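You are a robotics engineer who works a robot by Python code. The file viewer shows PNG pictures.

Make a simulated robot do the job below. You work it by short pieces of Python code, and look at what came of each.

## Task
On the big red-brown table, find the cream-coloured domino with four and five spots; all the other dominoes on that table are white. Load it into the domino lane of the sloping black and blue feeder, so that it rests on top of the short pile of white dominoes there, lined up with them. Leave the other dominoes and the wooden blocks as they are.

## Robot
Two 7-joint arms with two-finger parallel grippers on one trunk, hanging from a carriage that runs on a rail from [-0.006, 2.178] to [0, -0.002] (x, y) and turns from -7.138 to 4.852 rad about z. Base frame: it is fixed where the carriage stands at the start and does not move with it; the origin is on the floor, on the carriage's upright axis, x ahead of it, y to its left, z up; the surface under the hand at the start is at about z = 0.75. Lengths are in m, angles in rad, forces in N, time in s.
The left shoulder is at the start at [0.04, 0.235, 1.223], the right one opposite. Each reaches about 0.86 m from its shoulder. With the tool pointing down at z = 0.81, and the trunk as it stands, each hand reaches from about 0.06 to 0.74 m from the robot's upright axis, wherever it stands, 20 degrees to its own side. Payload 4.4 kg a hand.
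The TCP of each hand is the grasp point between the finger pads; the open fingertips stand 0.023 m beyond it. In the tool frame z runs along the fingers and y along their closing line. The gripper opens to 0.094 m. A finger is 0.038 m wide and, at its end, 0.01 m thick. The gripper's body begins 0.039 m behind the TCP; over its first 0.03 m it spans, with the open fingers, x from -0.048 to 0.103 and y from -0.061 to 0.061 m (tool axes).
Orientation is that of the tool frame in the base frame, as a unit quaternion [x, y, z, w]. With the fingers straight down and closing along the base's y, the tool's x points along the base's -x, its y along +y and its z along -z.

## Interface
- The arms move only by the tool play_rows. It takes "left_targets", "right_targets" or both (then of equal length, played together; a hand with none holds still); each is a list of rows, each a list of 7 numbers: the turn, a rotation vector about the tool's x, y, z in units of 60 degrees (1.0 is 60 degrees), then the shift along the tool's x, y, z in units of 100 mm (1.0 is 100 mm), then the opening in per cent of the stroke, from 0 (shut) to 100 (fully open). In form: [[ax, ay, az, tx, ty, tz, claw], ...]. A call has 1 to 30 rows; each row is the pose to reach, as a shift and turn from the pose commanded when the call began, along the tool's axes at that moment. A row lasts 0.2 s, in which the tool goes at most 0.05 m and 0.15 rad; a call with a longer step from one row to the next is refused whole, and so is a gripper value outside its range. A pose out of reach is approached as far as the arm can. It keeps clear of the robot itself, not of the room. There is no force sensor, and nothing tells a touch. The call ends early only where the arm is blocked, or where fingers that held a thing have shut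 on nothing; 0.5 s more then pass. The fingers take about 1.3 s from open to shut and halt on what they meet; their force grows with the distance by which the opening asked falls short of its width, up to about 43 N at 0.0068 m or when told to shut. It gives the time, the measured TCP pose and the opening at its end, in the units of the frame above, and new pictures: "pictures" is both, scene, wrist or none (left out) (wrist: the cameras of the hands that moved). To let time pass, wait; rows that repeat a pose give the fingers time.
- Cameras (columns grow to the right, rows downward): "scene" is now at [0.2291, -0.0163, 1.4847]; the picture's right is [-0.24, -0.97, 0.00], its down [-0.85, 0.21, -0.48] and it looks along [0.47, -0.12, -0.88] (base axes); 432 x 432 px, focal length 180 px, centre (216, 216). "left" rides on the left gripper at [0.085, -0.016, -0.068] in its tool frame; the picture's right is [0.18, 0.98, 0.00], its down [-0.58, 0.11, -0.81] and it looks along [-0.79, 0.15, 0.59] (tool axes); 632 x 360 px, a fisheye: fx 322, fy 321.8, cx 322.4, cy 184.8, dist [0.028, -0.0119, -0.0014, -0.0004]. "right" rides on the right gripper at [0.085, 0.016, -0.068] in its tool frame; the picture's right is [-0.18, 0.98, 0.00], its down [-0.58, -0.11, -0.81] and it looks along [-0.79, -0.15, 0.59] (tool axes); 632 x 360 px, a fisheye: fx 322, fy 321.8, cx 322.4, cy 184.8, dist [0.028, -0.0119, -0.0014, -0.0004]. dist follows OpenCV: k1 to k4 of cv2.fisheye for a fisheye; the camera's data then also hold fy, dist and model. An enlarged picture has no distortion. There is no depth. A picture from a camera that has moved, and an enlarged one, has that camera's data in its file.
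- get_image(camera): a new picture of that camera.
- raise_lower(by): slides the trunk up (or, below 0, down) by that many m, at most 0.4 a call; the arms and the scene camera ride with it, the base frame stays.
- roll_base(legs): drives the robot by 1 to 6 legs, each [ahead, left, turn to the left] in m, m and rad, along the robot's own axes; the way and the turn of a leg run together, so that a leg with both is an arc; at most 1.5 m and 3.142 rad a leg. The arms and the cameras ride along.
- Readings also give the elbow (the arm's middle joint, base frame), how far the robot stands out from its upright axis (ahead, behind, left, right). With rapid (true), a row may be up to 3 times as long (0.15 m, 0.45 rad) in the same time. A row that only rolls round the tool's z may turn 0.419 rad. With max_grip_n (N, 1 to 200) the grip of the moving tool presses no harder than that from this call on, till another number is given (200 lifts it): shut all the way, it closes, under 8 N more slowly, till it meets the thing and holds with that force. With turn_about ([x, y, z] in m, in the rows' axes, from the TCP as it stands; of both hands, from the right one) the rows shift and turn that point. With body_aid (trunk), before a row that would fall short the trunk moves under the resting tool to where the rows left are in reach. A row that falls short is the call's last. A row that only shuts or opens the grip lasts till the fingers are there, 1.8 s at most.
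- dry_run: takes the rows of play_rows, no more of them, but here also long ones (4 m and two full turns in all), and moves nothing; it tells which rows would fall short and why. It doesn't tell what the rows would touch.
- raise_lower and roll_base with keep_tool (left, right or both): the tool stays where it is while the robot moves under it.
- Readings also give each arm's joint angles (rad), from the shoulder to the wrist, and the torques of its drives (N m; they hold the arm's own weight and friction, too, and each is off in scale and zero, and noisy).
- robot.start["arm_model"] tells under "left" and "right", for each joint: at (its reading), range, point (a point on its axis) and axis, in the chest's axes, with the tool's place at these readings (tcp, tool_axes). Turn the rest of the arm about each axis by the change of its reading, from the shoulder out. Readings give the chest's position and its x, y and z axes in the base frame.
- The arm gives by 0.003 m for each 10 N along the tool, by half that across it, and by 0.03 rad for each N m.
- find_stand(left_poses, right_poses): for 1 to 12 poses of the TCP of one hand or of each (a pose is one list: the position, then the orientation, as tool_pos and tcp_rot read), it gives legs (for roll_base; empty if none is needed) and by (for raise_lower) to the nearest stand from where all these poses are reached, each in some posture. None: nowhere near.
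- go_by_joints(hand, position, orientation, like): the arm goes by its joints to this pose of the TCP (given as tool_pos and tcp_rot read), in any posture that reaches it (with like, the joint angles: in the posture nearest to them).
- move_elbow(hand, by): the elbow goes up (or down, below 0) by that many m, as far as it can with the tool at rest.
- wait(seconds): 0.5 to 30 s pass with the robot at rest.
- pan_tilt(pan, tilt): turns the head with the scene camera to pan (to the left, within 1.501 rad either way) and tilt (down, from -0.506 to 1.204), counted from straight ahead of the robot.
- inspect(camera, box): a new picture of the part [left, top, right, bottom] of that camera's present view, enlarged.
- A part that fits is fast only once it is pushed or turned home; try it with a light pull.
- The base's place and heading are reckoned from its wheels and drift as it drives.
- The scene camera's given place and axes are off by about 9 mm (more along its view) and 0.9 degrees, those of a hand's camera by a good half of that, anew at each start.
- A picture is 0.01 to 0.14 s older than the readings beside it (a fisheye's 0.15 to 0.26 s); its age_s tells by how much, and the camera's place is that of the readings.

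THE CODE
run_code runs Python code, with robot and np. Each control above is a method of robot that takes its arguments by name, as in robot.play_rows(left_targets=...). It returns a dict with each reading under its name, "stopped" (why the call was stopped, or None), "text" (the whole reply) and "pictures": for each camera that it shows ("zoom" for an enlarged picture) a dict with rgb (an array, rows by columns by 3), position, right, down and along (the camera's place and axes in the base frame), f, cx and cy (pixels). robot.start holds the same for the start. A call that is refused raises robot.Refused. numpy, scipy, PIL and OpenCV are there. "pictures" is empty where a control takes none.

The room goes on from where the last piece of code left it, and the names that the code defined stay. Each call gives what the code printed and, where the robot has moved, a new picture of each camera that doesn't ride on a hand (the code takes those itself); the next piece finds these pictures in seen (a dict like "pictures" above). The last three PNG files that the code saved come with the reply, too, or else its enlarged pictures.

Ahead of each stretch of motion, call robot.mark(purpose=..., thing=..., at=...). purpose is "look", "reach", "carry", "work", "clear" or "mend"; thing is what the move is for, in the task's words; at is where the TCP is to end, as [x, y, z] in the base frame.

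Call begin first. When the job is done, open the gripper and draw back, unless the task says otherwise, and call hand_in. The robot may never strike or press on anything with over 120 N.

Request:
begin()

```text
The code runs in /workdir/runs/start0.
t: 0.0
left_tool_pos: [0.4868, 0.085, 1.1637]
left_tcp_rot: [-0.001, 1.0, 0.0, 0.0]
left_grip_width: 0.0939
left_joint angles: [1.463, 0.443, -1.134, 1.82, 1.571, -1.972, 1.358]
left_joint torques: [20.73, 0.13, 7.46, -2.48, -0.04, 0.05, 0.03]
left_elbow: [0.3901, 0.3689, 1.1989]
right_tool_pos: [0.3548, -0.275, 1.1938]
right_tcp_rot: [0.0, 1.0, 0.0, 0.0]
right_grip_width: 0.0941
right_joint angles: [1.408, 1.054, -0.902, 2.307, -1.26, 2.011, -1.845]
right_joint torques: [14.41, 2.19, 6.08, -2.96, -0.14, 0.12, -0.05]
right_elbow: [0.2457, -0.5477, 1.2099]
trunk travel left (down, up): [-0.44, 0.33]
robot x, y, heading: [-0.0012, 0.001, 0.0]
stands out: [0.532, 0.094, 0.443, 0.625]
chest position: [0.0005, 0.0013, 1.2233]
chest axes: [[1.0, 0.0, 0.0], [0.0, 1.0, 0.0], [0.0, 0.0, 1.0]]
head pan, tilt: [-0.243, 1.072]
at 0 s; pictures: scene
```

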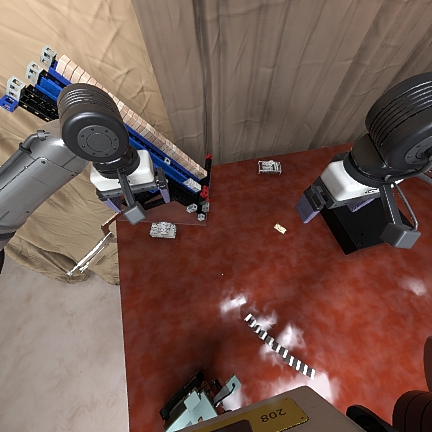

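```python
from PIL import Image
import cv2, json
print(robot.start.keys())
print(robot.start['text'])
print(json.dumps(robot.start['arm_model'],default=lambda o: o.tolist() if hasattr(o,'tolist') else str(o)))
def save(p,name,scale=1):
    im=Image.fromarray(np.array(p['rgb']).astype(np.uint8))
    if scale!=1: im=im.resize((int(im.width*scale),int(im.height*scale)),Image.LANCZOS)
    im.save(name)
S0=robot.get_image(camera='scene')['pictures']['scene']
L0=robot.get_image(camera='left')['pictures']['left']
R0=robot.get_image(camera='right')['pictures']['right']
for p in (S0,L0,R0): print({k:v for k,v in p.items() if k!='rgb'})
save(S0,'s.png',2);save(L0,'l.png',2);save(R0,'r.png',2)
```

```text
dict_keys(['stopped', 'text', 't', 'left_tool_pos', 'left_tcp_rot', 'left_grip_width', 'left_joint angles', 'left_joint torques', 'left_elbow', 'right_tool_pos', 'right_tcp_rot', 'right_grip_width', 'right_joint angles', 'right_joint torques', 'right_elbow', 'trunk travel left (down, up)', 'robot x, y, heading', 'stands out', 'chest position', 'chest axes', 'head pan, tilt', 'pictures', 'arm_model'])
t: 0.0
left_tool_pos: [0.4868, 0.085, 1.1637]
left_tcp_rot: [-0.001, 1.0, 0.0, 0.0]
left_grip_width: 0.0939
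left_joint angles: [1.463, 0.443, -1.134, 1.82, 1.571, -1.972, 1.358]
left_joint torques: [20.73, 0.13, 7.46, -2.48, -0.04, 0.05, 0.03]
left_elbow: [0.3901, 0.3689, 1.1989]
right_tool_pos: [0.3548, -0.275, 1.1938]
right_tcp_rot: [0.0, 1.0, 0.0, 0.0]
right_grip_width: 0.0941
right_joint angles: [1.408, 1.054, -0.902, 2.307, -1.26, 2.011, -1.845]
right_joint torques: [14.41, 2.19, 6.08, -2.96, -0.14, 0.12, -0.05]
right_elbow: [0.2457, -0.5477, 1.2099]
trunk travel left (down, up): [-0.44, 0.33]
robot x, y, heading: [-0.0012, 0.001, 0.0]
stands out: [0.532, 0.094, 0.443, 0.625]
chest position: [0.0005, 0.0013, 1.2233]
chest axes: [[1.0, 0.0, 0.0], [0.0, 1.0, 0.0], [0.0, 0.0, 1.0]]
head pan, tilt: [-0.243, 1.072]
{"left": {"at": [1.46346, 0.44331, -1.13394, 1.82125, 1.57097, -1.97292, 1.35769], "range": [[-1.15192, 2.96706], [-0.40143, 2.56563], [-2.56563, 2.56563], [0.03491, 2.51327], [-2.86234, 2.86234], [-2.00713, 2.00713], [-3.00197, 3.00197]], "point": [[0.04, 0.1614, 0.0], [0.04, 0.2343, 0.0], [0.1409, 0.2825, -0.0109], [0.3899, 0.3694, -0.0244], [0.4408, 0.2824, 0.0164], [0.4841, 0.0833, 0.1029], [0.4841, 0.0833, 0.0479]], "axis": [[0.0, -1.0, 0.0], [0.1071, 0.0, 0.9942], [-0.8981, -0.4289, 0.0968], [0.0833, -0.3822, -0.9203], [-0.1958, 0.8993, -0.3911], [-0.9771, -0.2127, 0.0], [0.0, -0.0002, 1.0]], "slides": [false, false, false, false, false, false, false], "tcp": [0.4841, 0.0834, -0.0591], "tool_axes": [[-1.0, -0.0012, 0.0], [-0.0012, 1.0, 0.0002], [0.0, 0.0002, -1.0]]}, "right": {"at": [1.40866, 1.05331, -0.90303, 2.3068, -1.25995, 2.00992, -1.84569], "range": [[-1.15192, 2.96706], [-0.40143, 2.56563], [-2.56563, 2.56563], [0.03491, 2.51327], [-2.86234, 2.86234], [-2.00713, 2.00713], [-3.00197, 3.00197]], "point": [[0.04, -0.1614, 0.0], [0.04, -0.2344, 0.0], [0.0948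, -0.332, -0.0089], [0.247, -0.5477, -0.0142], [0.3001, -0.4689, 0.0387], [0.3545, -0.276, 0.1328], [0.3545, -0.2761, 0.0778]], "axis": [[0.0, -1.0, 0.0], [-0.1614, 0.0, -0.9869], [0.4882, -0.8691, -0.0798], [-0.4044, -0.3063, 0.8618], [0.2455, 0.8713, 0.4249], [-0.9625, 0.2713, -0.0002], [0.0001, -0.0004, -1.0]], "slides": [false, false, false, false, false, false, false], "tcp": [0.3545, -0.2761, -0.0292], "tool_axes": [[-1.0, -0.0002, -0.0001], [-0.0002, 1.0, -0.0004], [0.0001, -0.0004, -1.0]]}}
{'position': array([ 0.2291, -0.0163,  1.4847]), 'right': array([-0.241 , -0.9705,  0.    ]), 'down': array([-0.8518,  0.2115, -0.4792]), 'along': array([ 0.4651, -0.1155, -0.8777]), 'f': 180.3, 'cx': 216.0, 'cy': 216.0, 'age_s': 0.023}
{'position': array([0.3973, 0.0671, 1.2315]), 'right': array([-0.1856,  0.9826,  0.0012]), 'down': array([0.5809, 0.1086, 0.8067]), 'along': array([ 0.7925,  0.1504, -0.591 ]), 'f': 322.0, 'cx': 322.4, 'cy': 184.8, 'fy': 321.8, 'dist': array([ 0.028 , -0.0119, -0.0014, -0.0004]), 'model': 'fisheye', 'age_s': 0.201}
{'position': array([ 0.2697, -0.2602,  1.2633]), 'right': array([ 0.1843,  0.9828, -0.0016]), 'down': array([ 0.5821, -0.1078,  0.8059]), 'along': array([ 0.7919, -0.1495, -0.592 ]), 'f': 322.0, 'cx': 322.4, 'cy': 184.8, 'fy': 321.8, 'dist': array([ 0.028 , -0.0119, -0.0014, -0.0004]), 'model': 'fisheye', 'age_s': 0.172}
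at 0 s; pictures: s.png, l.png, r.png
```

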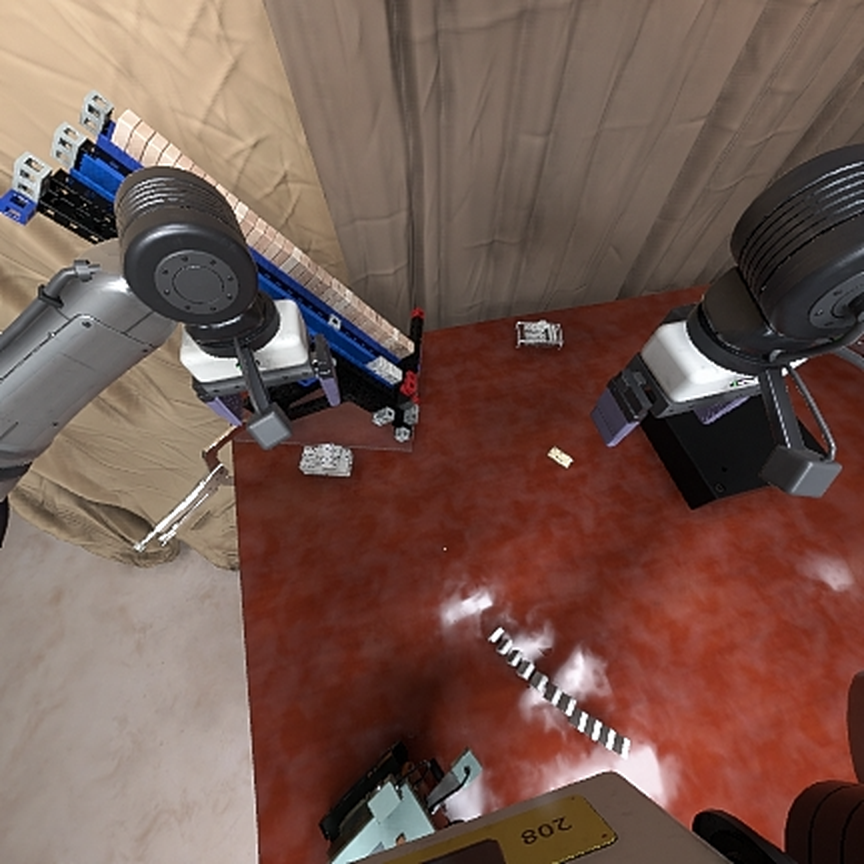

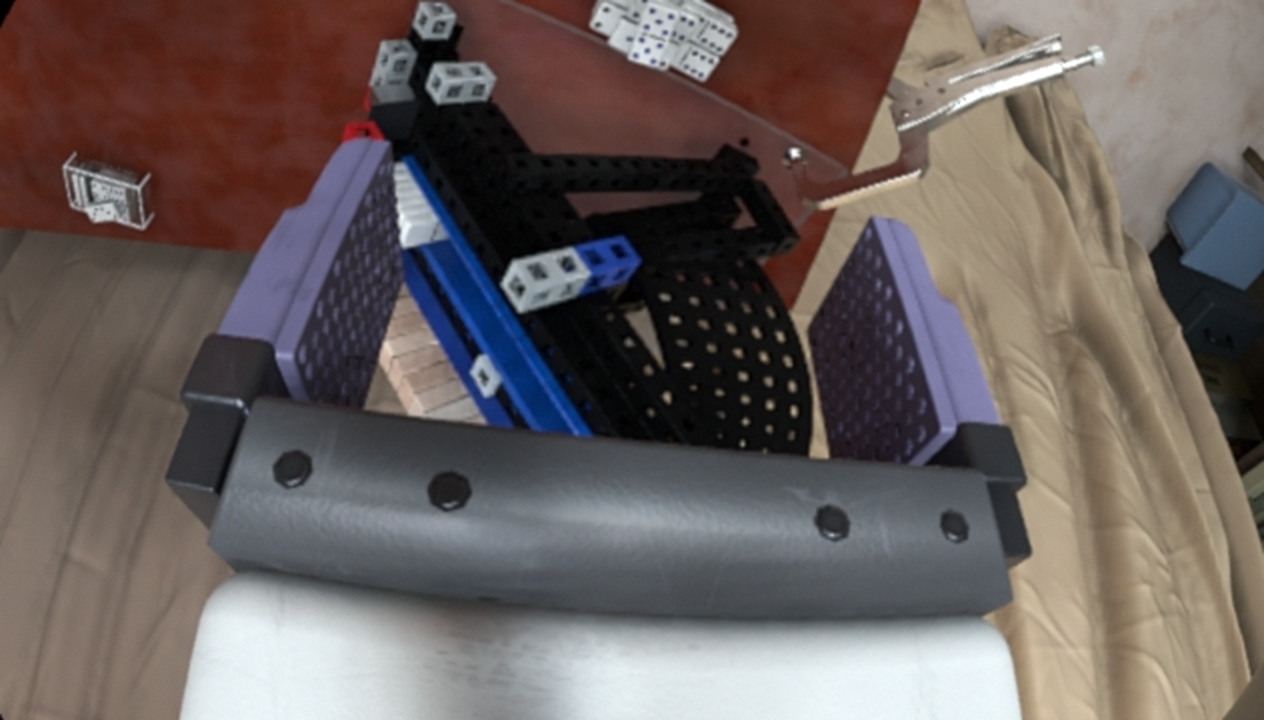

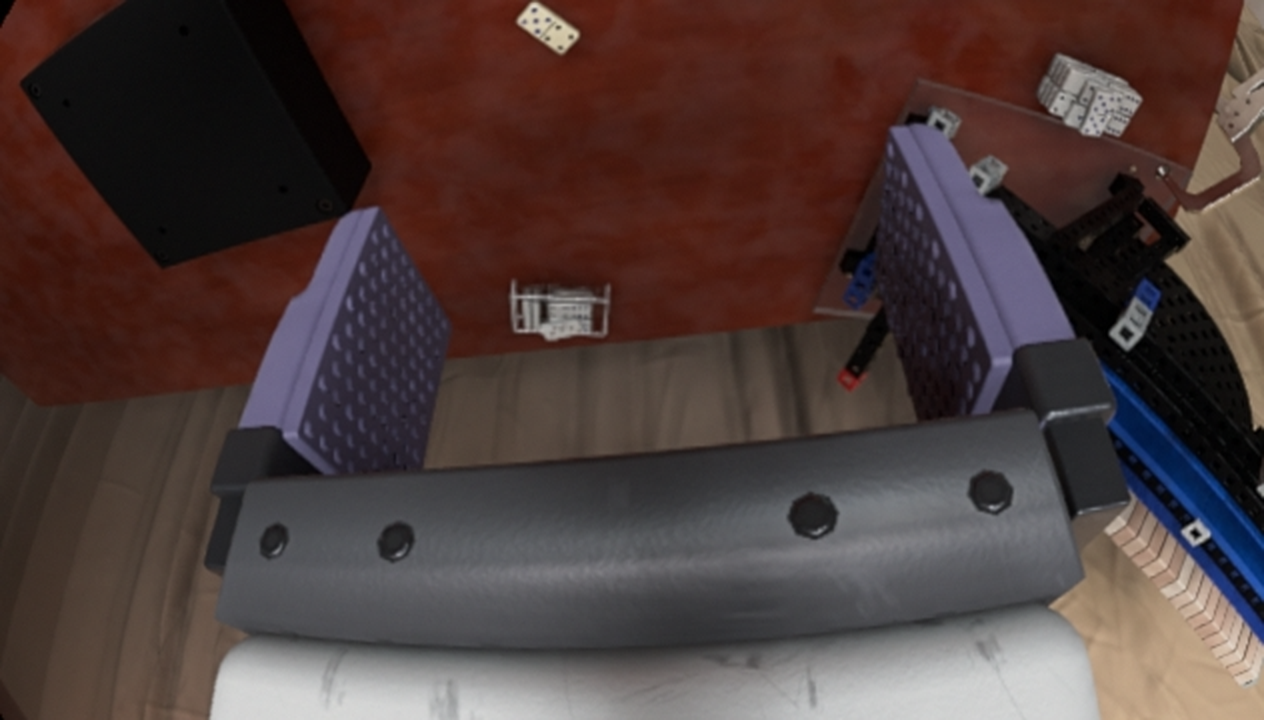

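```python
def insp(cam,box,name=None):
    p=robot.inspect(camera=cam,box=box)['pictures']['zoom']
    print({k:v for k,v in p.items() if k!='rgb'},p['rgb'].shape)
    if name: save(p,name)
    return p
Z1=insp('scene',[150,140,230,220],'a.png')
Z2=insp('left',[160,30,300,170],'b.png')
Z3=insp('right',[245,0,305,45],'c.png')
```

```text
{'position': array([ 0.2291, -0.0163,  1.4847]), 'right': array([-0.241 , -0.9705,  0.    ]), 'down': array([-0.8518,  0.2115, -0.4792]), 'along': array([ 0.4651, -0.1155, -0.8777]), 'f': 973.8, 'cx': 356.4, 'cy': 410.4, 'age_s': 0.023} (432, 432, 3)
{'position': array([0.3973, 0.0671, 1.2315]), 'right': array([-0.1856,  0.9826,  0.0012]), 'down': array([0.5809, 0.1086, 0.8067]), 'along': array([ 0.7925,  0.1504, -0.591 ]), 'f': 1198.8, 'cx': 715.4, 'cy': 684.6, 'age_s': 0.201} (632, 632, 3)
{'position': array([ 0.2697, -0.2602,  1.2633]), 'right': array([ 0.1843,  0.9828, -0.0016]), 'down': array([ 0.5821, -0.1078,  0.8059]), 'along': array([ 0.7919, -0.1495, -0.592 ]), 'f': 2357.6, 'cx': 706.6, 'cy': 1632.0, 'age_s': 0.172} (632, 632, 3)
at 0 s; pictures: a.png, b.png, c.png
```

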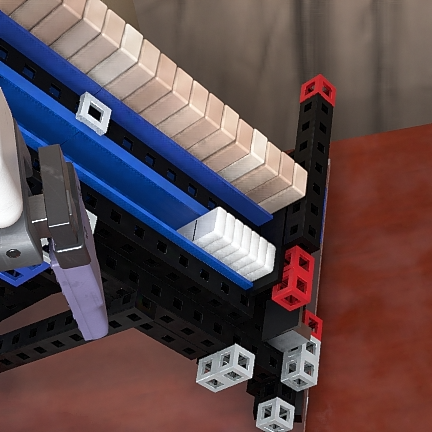

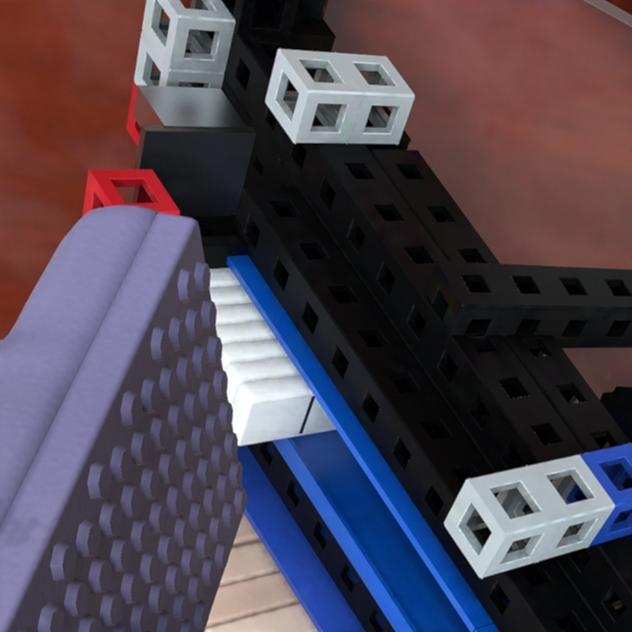

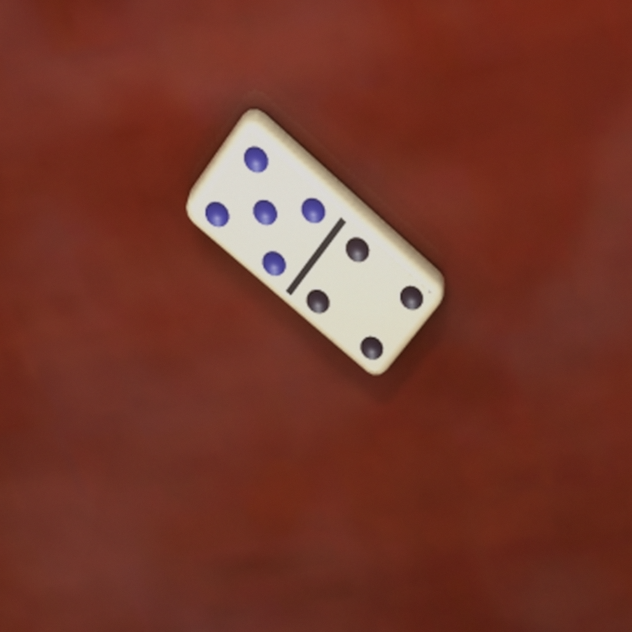

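```python
Z4=insp('scene',[174,168,214,208]); save(Z4,'a.png',2)
Z5=insp('scene',[0,30,130,160]); save(Z5,'b.png',2)
Z6=insp('scene',[100,100,230,230]); save(Z6,'c.png',2)
```

```text
{'position': array([ 0.2291, -0.0163,  1.4847]), 'right': array([-0.241 , -0.9705,  0.    ]), 'down': array([-0.8518,  0.2115, -0.4792]), 'along': array([ 0.4651, -0.1155, -0.8777]), 'f': 1947.7, 'cx': 453.6, 'cy': 518.4, 'age_s': 0.023} (432, 432, 3)
{'position': array([ 0.2291, -0.0163,  1.4847]), 'right': array([-0.241 , -0.9705,  0.    ]), 'down': array([-0.8518,  0.2115, -0.4792]), 'along': array([ 0.4651, -0.1155, -0.8777]), 'f': 599.3, 'cx': 717.8, 'cy': 618.1, 'age_s': 0.023} (432, 432, 3)
{'position': array([ 0.2291, -0.0163,  1.4847]), 'right': array([-0.241 , -0.9705,  0.    ]), 'down': array([-0.8518,  0.2115, -0.4792]), 'along': array([ 0.4651, -0.1155, -0.8777]), 'f': 599.3, 'cx': 385.5, 'cy': 385.5, 'age_s': 0.023} (432, 432, 3)
at 0 s; pictures: a.png, b.png, c.png
```

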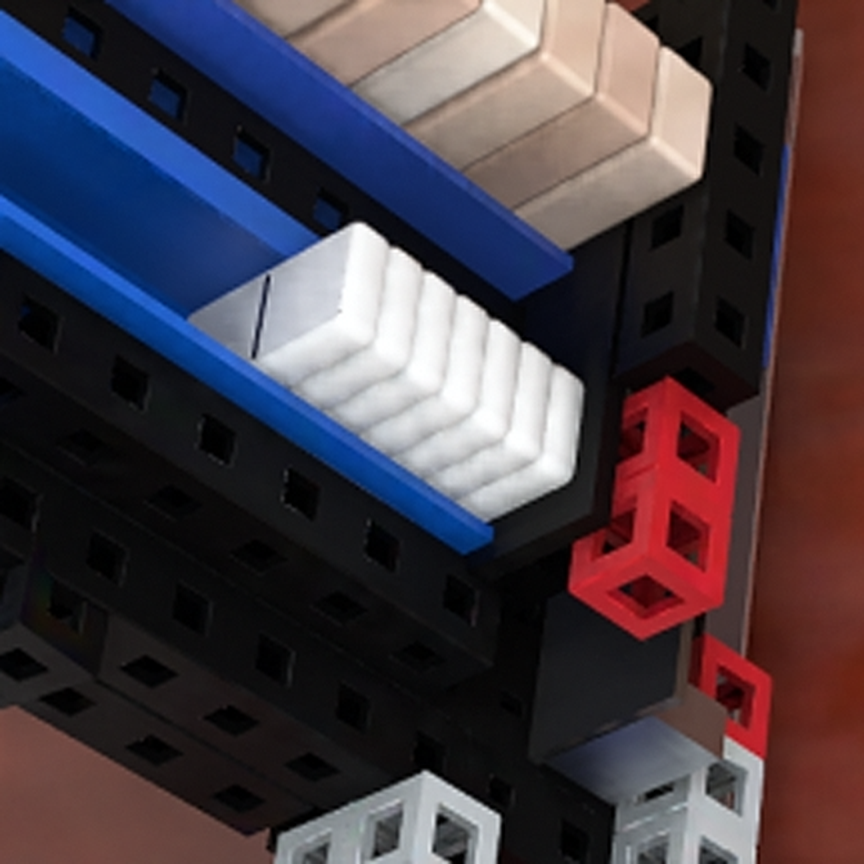

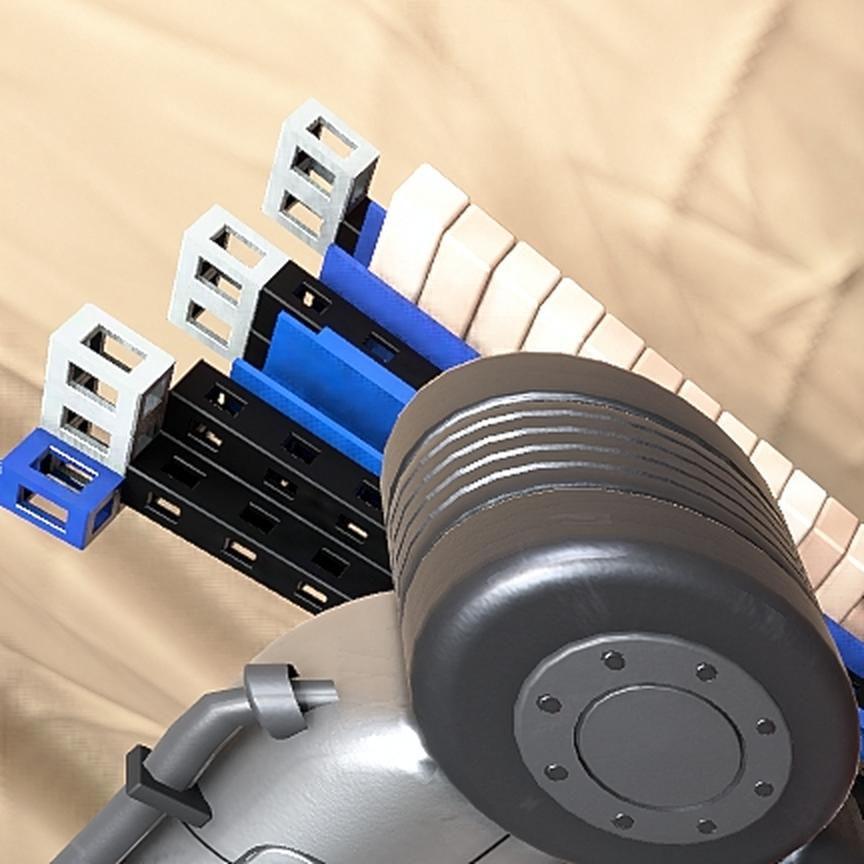

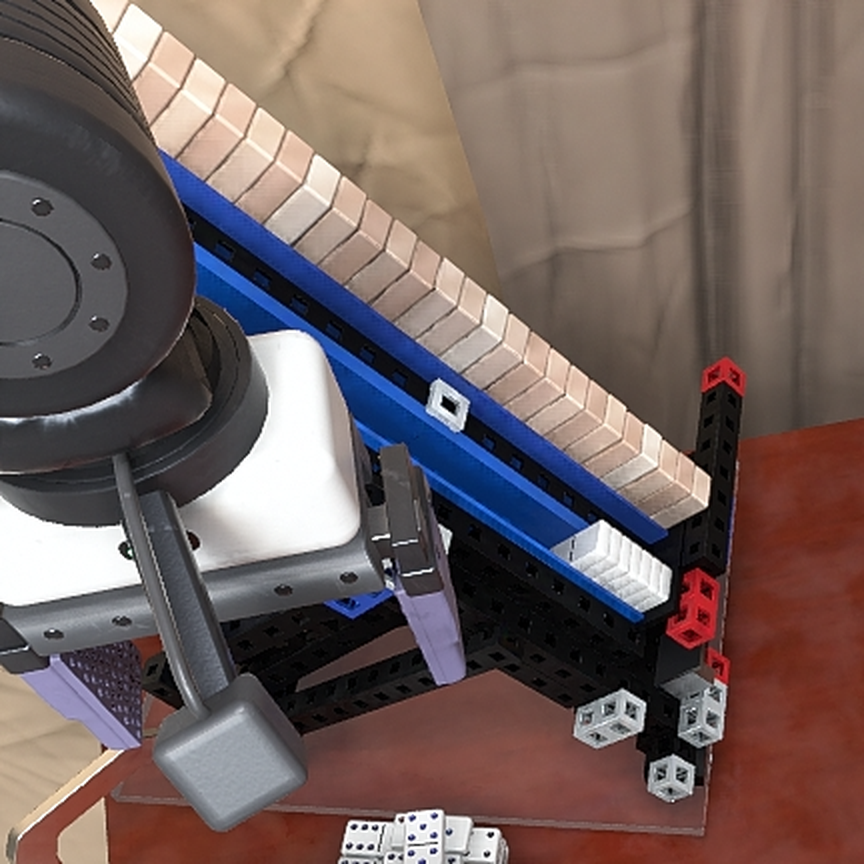

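```python
Z7=insp('left',[180,70,250,140]); save(Z7,'a.png',1.5)
Z8=insp('left',[180,100,310,230]); save(Z8,'b.png',1.5)
Z9=insp('right',[500,130,632,360]); save(Z9,'c.png',1.5)
```

```text
{'position': array([0.3973, 0.0671, 1.2315]), 'right': array([-0.1856,  0.9826,  0.0012]), 'down': array([0.5809, 0.1086, 0.8067]), 'along': array([ 0.7925,  0.1504, -0.591 ]), 'f': 2357.6, 'cx': 1166.9, 'cy': 951.5, 'age_s': 0.201} (632, 632, 3)
{'position': array([0.3973, 0.0671, 1.2315]), 'right': array([-0.1856,  0.9826,  0.0012]), 'down': array([0.5809, 0.1086, 0.8067]), 'along': array([ 0.7925,  0.1504, -0.591 ]), 'f': 1424.6, 'cx': 686.5, 'cy': 413.2, 'age_s': 0.201} (632, 632, 3)
{'position': array([ 0.2697, -0.2602,  1.2633]), 'right': array([ 0.1843,  0.9828, -0.0016]), 'down': array([ 0.5821, -0.1078,  0.8059]), 'along': array([ 0.7919, -0.1495, -0.592 ]), 'f': 528.4, 'cx': -288.1, 'cy': 132.3, 'age_s': 0.172} (632, 632, 3)
at 0 s; pictures: a.png, b.png, c.png
```

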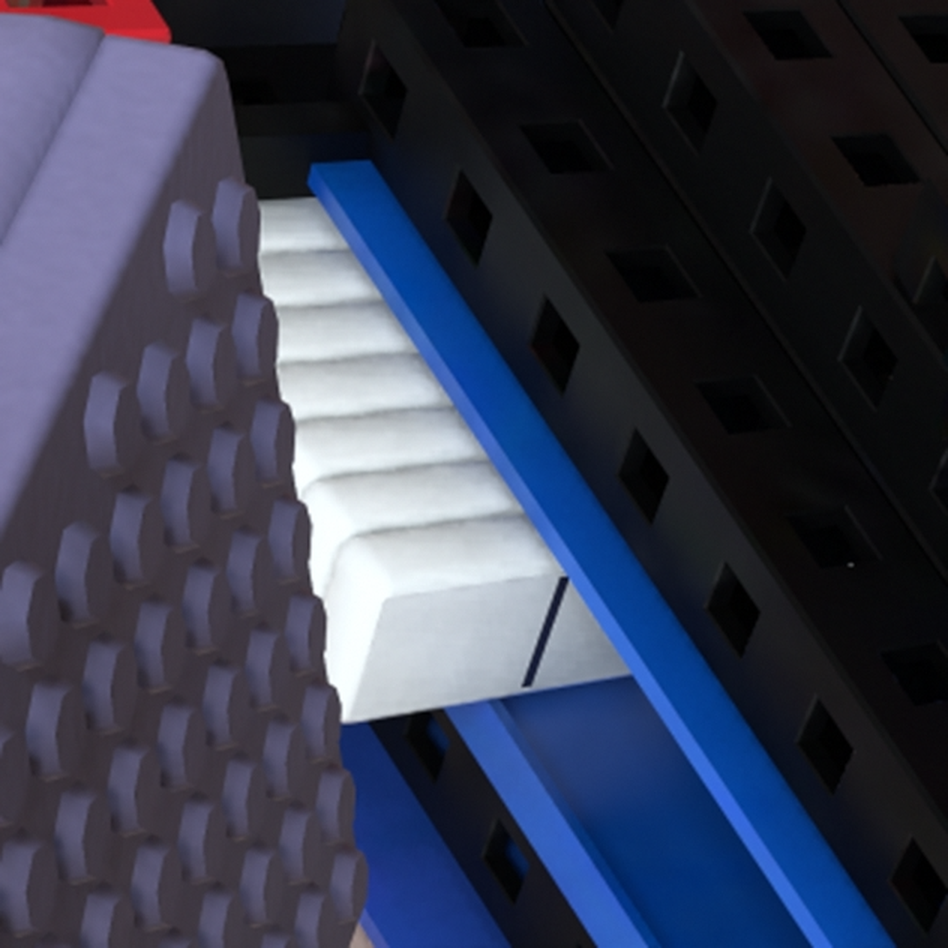

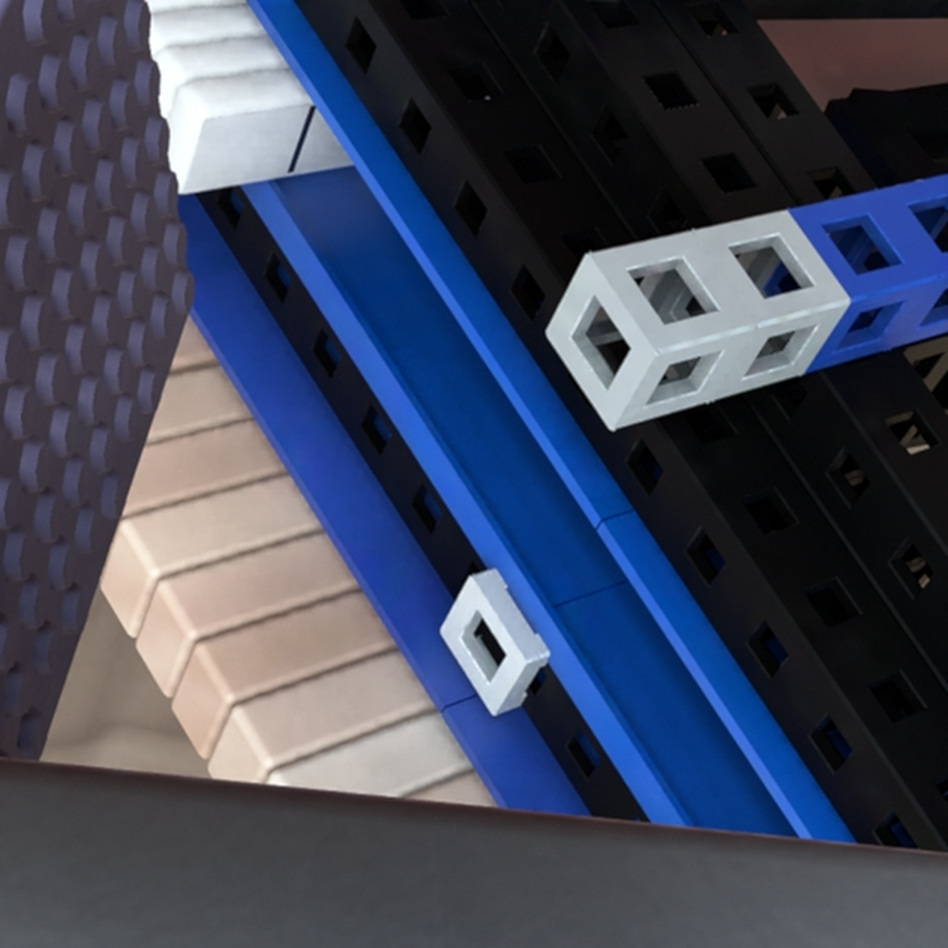

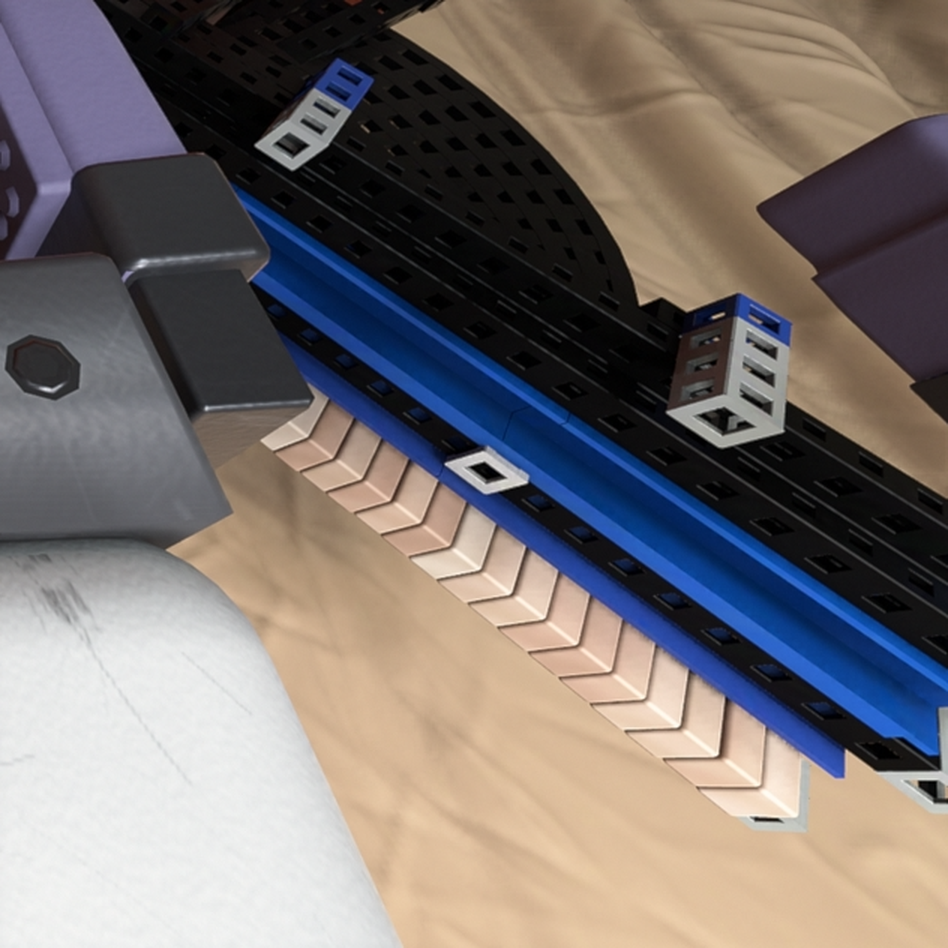

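```python
from scipy.spatial.transform import Rotation as Rot
from scipy.optimize import least_squares
np.set_printoptions(precision=4,suppress=True,linewidth=150)
def camR(p):
    M=np.stack([p['right'],p['down'],p['along']],1).astype(float)
    U,_,Vt=np.linalg.svd(M); return U@Vt
def cray(p,u,v):
    if p.get('model')=='fisheye':
        K=np.array([[p['f'],0,p['cx']],[0,p['fy'],p['cy']],[0,0,1]])
        x,y=cv2.fisheye.undistortPoints(np.array([[[u,v]]],float),K,np.array(p['dist']))[0,0]
    else: x,y=(u-p['cx'])/p['f'],(v-p['cy'])/p['f']
    d=np.array([x,y,1.]); return d/np.linalg.norm(d)
def ray(p,u,v,s=1): return np.array(p['position']),camR(p)@cray(p,u/s,v/s)
def tri(*rs):
    A=np.zeros((3,3));b=np.zeros(3)
    for o,d in rs:
        P=np.eye(3)-np.outer(d,d);A+=P;b+=P@o
    X=np.linalg.solve(A,b)
    return X,[round(1000*np.linalg.norm(np.cross(X-o,d)),1) for o,d in rs]
def onz(r,z): o,d=r; return o+d*(z-o[2])/d[2]
print('midfar',tri(ray(Z4,269,275,2),ray(Z7,527,686,1.5)))
print('midnear',tri(ray(Z4,255,357,2),ray(Z7,564,579,1.5)))
print('rail in',tri(ray(Z4,493,527,2),ray(Z7,308,183,1.5)))
print('rail out',tri(ray(Z4,492,540,2),ray(Z7,314,165,1.5)))
print('rail bot',tri(ray(Z4,465,556,2),ray(Z7,371,160,1.5)))
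print('sq',tri(ray(Z6,448,404,2),ray(Z8,487,645,1.5),ray(Z9,485,471,1.5)))
print('dom',tri(ray(S0,560,457,2),ray(Z3,317,256)))
Z10=insp('scene',[262,211,298,247]); save(Z10,'a.png',2)
Z11=insp('scene',[145,190,217,262]); save(Z11,'b.png',2)
Z12=insp('right',[440,10,600,130]); save(Z12,'c.png',1.5)
```

```text
midfar (array([ 0.6967, -0.0165,  0.9298]), [np.float64(5.9), np.float64(5.9)])
midnear (array([ 0.677 , -0.0106,  0.9326]), [np.float64(5.5), np.float64(5.5)])
rail in (array([ 0.6609, -0.0455,  0.892 ]), [np.float64(4.9), np.float64(4.9)])
rail out (array([ 0.6587, -0.0448,  0.8914]), [np.float64(4.8), np.float64(4.8)])
rail bot (array([ 0.6586, -0.0393,  0.8888]), [np.float64(4.5), np.float64(4.5)])
sq (array([0.5988, 0.0274, 1.1401]), [np.float64(5.9), np.float64(43.2), np.float64(39.2)])
dom (array([ 0.4934, -0.39  ,  0.7159]), [np.float64(6.0), np.float64(6.0)])
{'position': array([ 0.2291, -0.0163,  1.4847]), 'right': array([-0.241 , -0.9705,  0.    ]), 'down': array([-0.8518,  0.2115, -0.4792]), 'along': array([ 0.4651, -0.1155, -0.8777]), 'f': 2164.1, 'cx': -552.0, 'cy': 60.0, 'age_s': 0.023} (432, 432, 3)
{'position': array([ 0.2291, -0.0163,  1.4847]), 'right': array([-0.241 , -0.9705,  0.    ]), 'down': array([-0.8518,  0.2115, -0.4792]), 'along': array([ 0.4651, -0.1155, -0.8777]), 'f': 1082.0, 'cx': 426.0, 'cy': 156.0, 'age_s': 0.023} (432, 432, 3)
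{'position': array([ 0.2697, -0.2602,  1.2633]), 'right': array([ 0.1843,  0.9828, -0.0016]), 'down': array([ 0.5821, -0.1078,  0.8059]), 'along': array([ 0.7919, -0.1495, -0.592 ]), 'f': 667.9, 'cx': -257.1, 'cy': 655.7, 'age_s': 0.172} (632, 632, 3)
at 0 s; pictures: a.png, b.png, c.png
```

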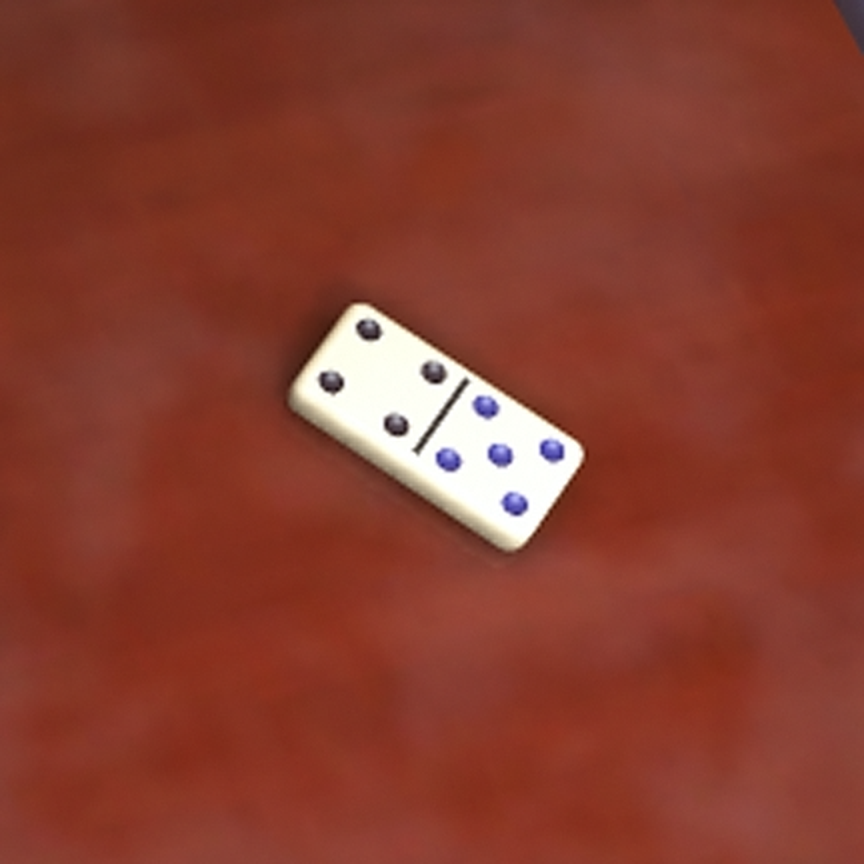

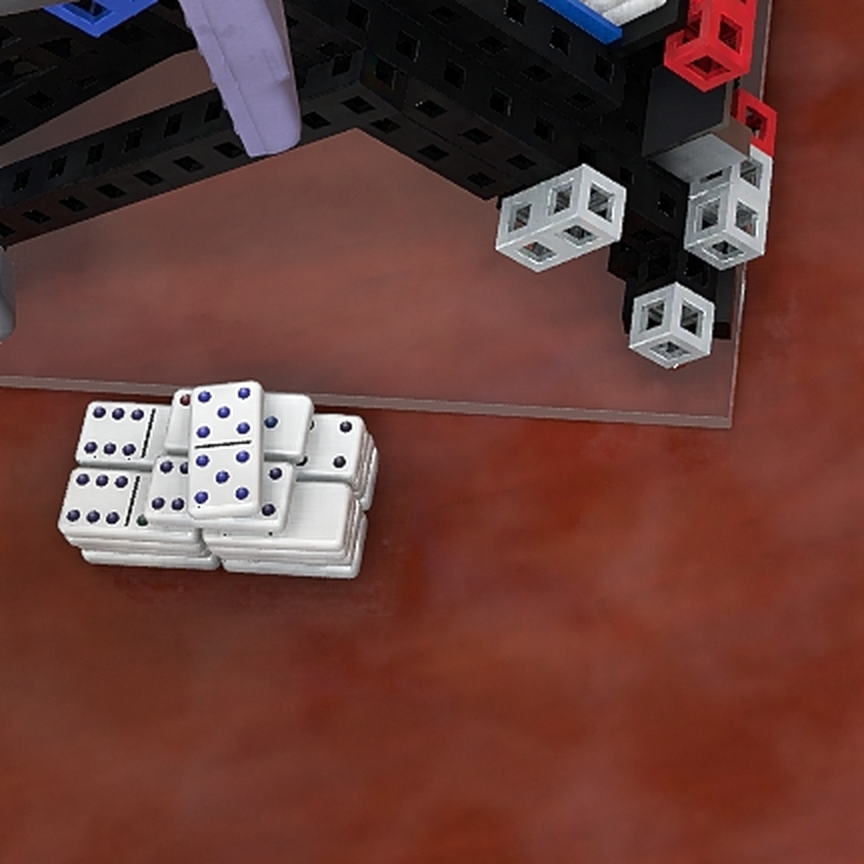

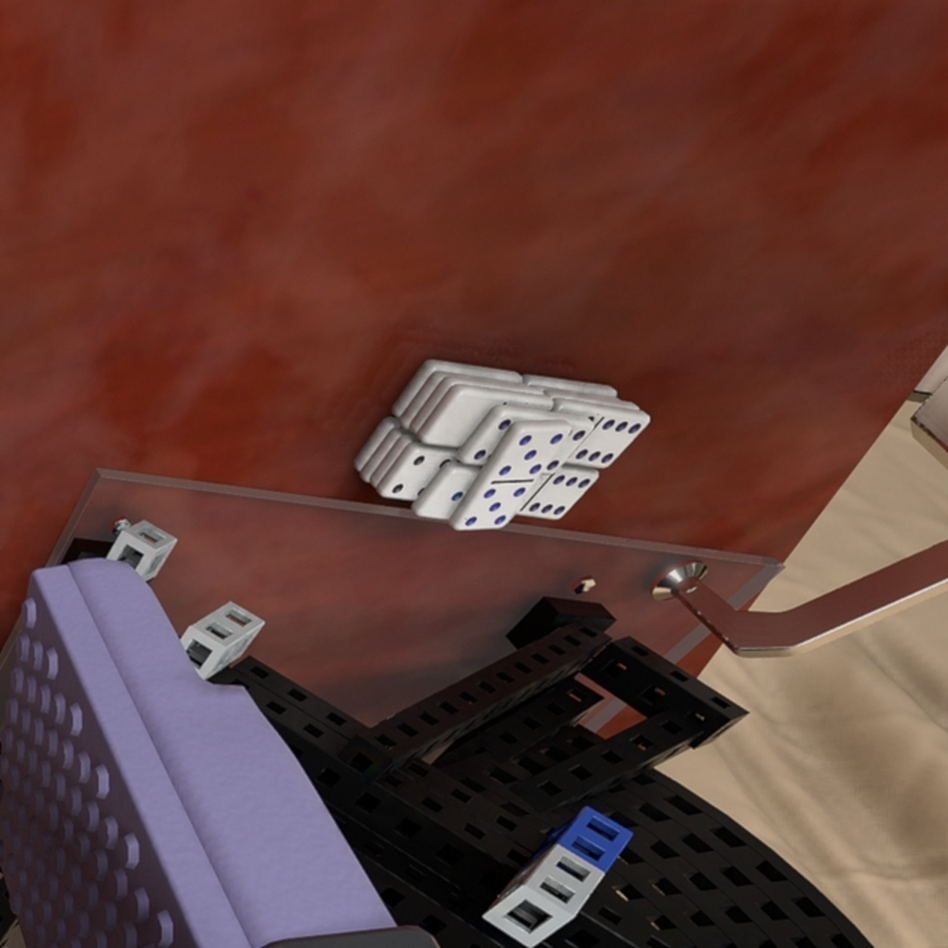

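```python
Z13=insp('left',[290,0,375,60]); save(Z13,'a.png',1.5)
Z14=insp('left',[20,60,90,130]); save(Z14,'b.png',1.5)
Z15=insp('right',[248,125,312,185]); save(Z15,'c.png',1.5)
```

```text
{'position': array([0.3973, 0.0671, 1.2315]), 'right': array([-0.1856,  0.9826,  0.0012]), 'down': array([0.5809, 0.1086, 0.8067]), 'along': array([ 0.7925,  0.1504, -0.591 ]), 'f': 2130.4, 'cx': 239.7, 'cy': 1438.5, 'age_s': 0.201} (632, 632, 3)
{'position': array([0.3973, 0.0671, 1.2315]), 'right': array([-0.1856,  0.9826,  0.0012]), 'down': array([0.5809, 0.1086, 0.8067]), 'along': array([ 0.7925,  0.1504, -0.591 ]), 'f': 1112.1, 'cx': 1606.7, 'cy': 762.5, 'age_s': 0.201} (632, 632, 3)
{'position': array([ 0.2697, -0.2602,  1.2633]), 'right': array([ 0.1843,  0.9828, -0.0016]), 'down': array([ 0.5821, -0.1078,  0.8059]), 'along': array([ 0.7919, -0.1495, -0.592 ]), 'f': 2357.6, 'cx': 633.4, 'cy': 540.2, 'age_s': 0.172} (632, 632, 3)
at 0 s; pictures: a.png, b.png, c.png
```

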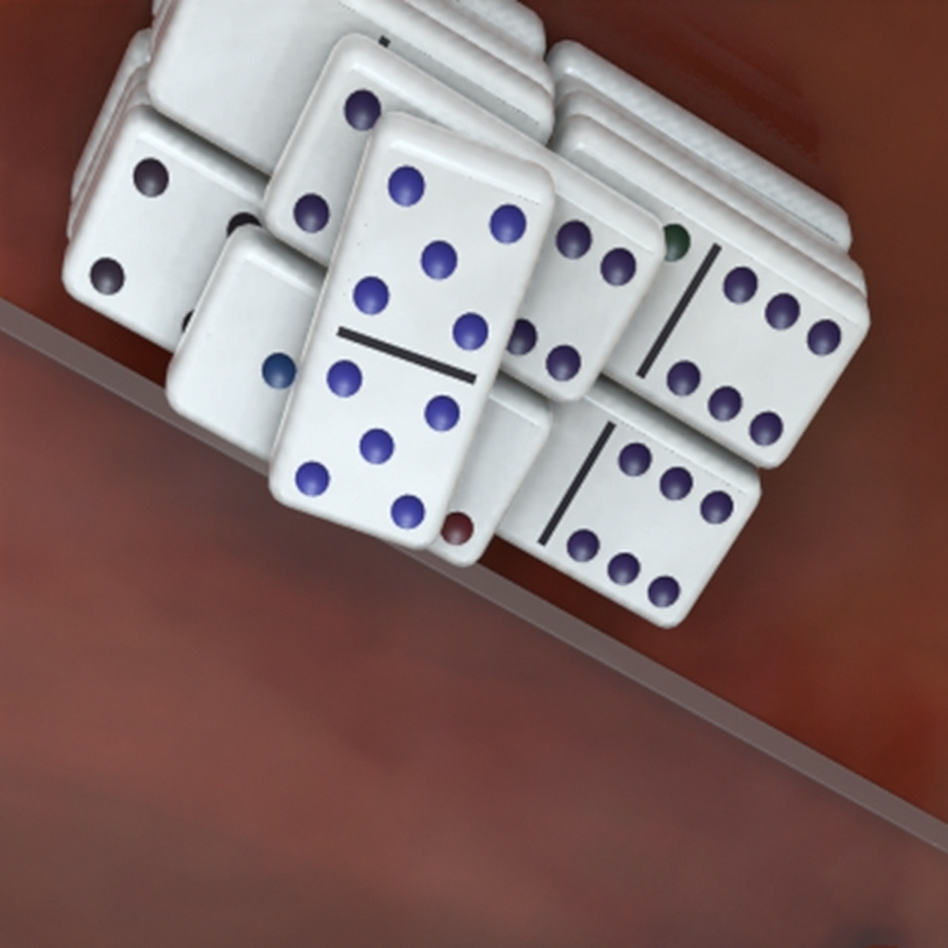

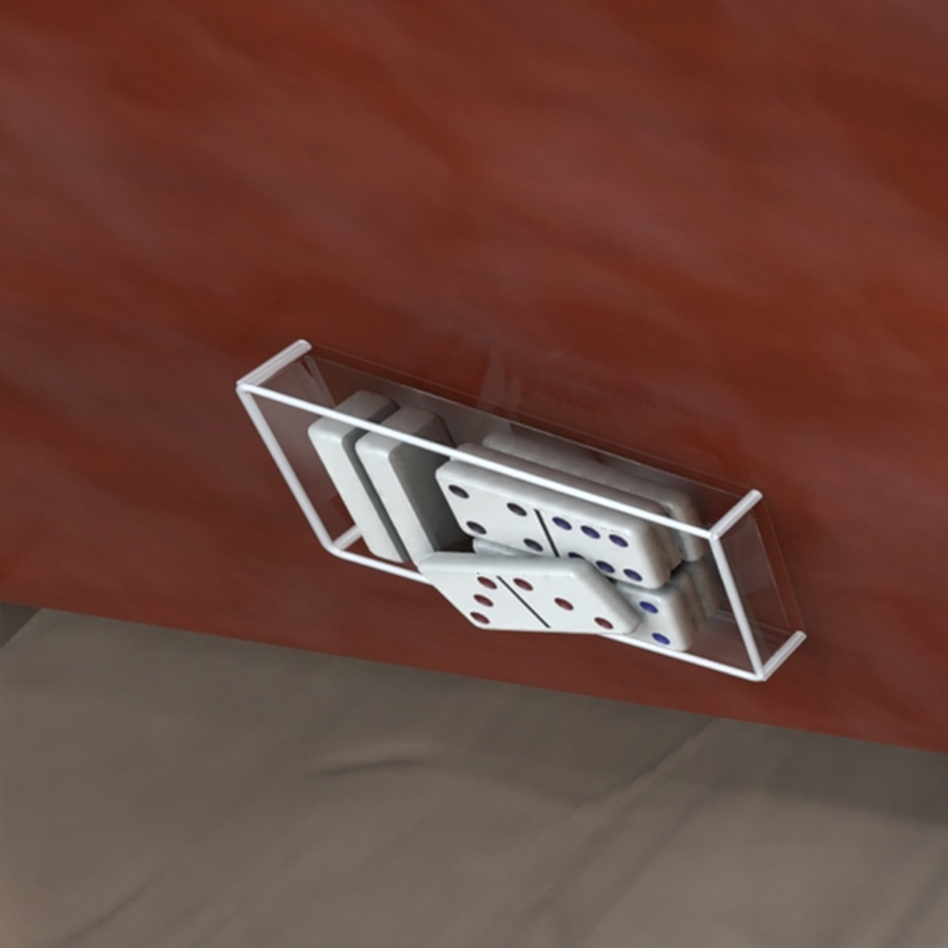

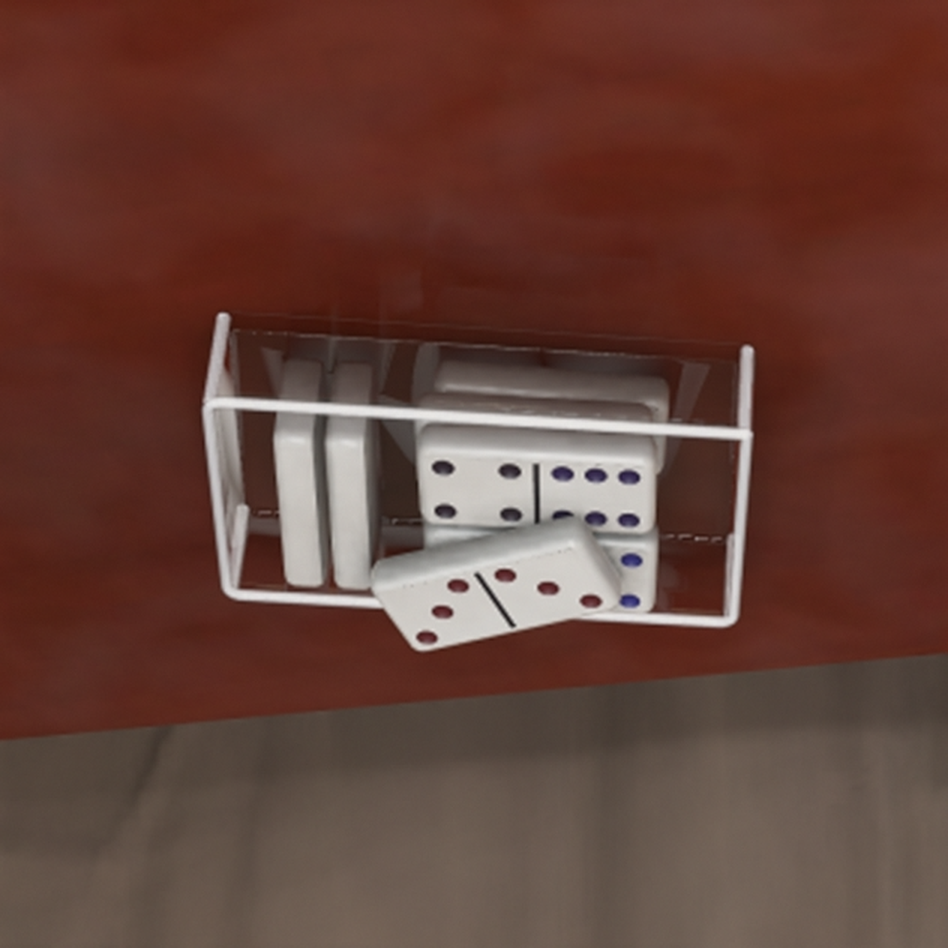

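```python
Z16=insp('scene',[250,148,290,188]); save(Z16,'a.png',2)
Z17=insp('scene',[290,130,432,272]); save(Z17,'b.png',2)
Z18=insp('scene',[150,280,330,432]); save(Z18,'c.png',2)
```

```text
{'position': array([ 0.2291, -0.0163,  1.4847]), 'right': array([-0.241 , -0.9705,  0.    ]), 'down': array([-0.8518,  0.2115, -0.4792]), 'along': array([ 0.4651, -0.1155, -0.8777]), 'f': 1947.7, 'cx': -367.2, 'cy': 734.4, 'age_s': 0.023} (432, 432, 3)
{'position': array([ 0.2291, -0.0163,  1.4847]), 'right': array([-0.241 , -0.9705,  0.    ]), 'down': array([-0.8518,  0.2115, -0.4792]), 'along': array([ 0.4651, -0.1155, -0.8777]), 'f': 548.6, 'cx': -225.1, 'cy': 261.6, 'age_s': 0.023} (432, 432, 3)
{'position': array([ 0.2291, -0.0163,  1.4847]), 'right': array([-0.241 , -0.9705,  0.    ]), 'down': array([-0.8518,  0.2115, -0.4792]), 'along': array([ 0.4651, -0.1155, -0.8777]), 'f': 432.8, 'cx': 158.4, 'cy': -86.4, 'age_s': 0.023} (432, 432, 3)
at 0 s; pictures: a.png, b.png, c.png
```

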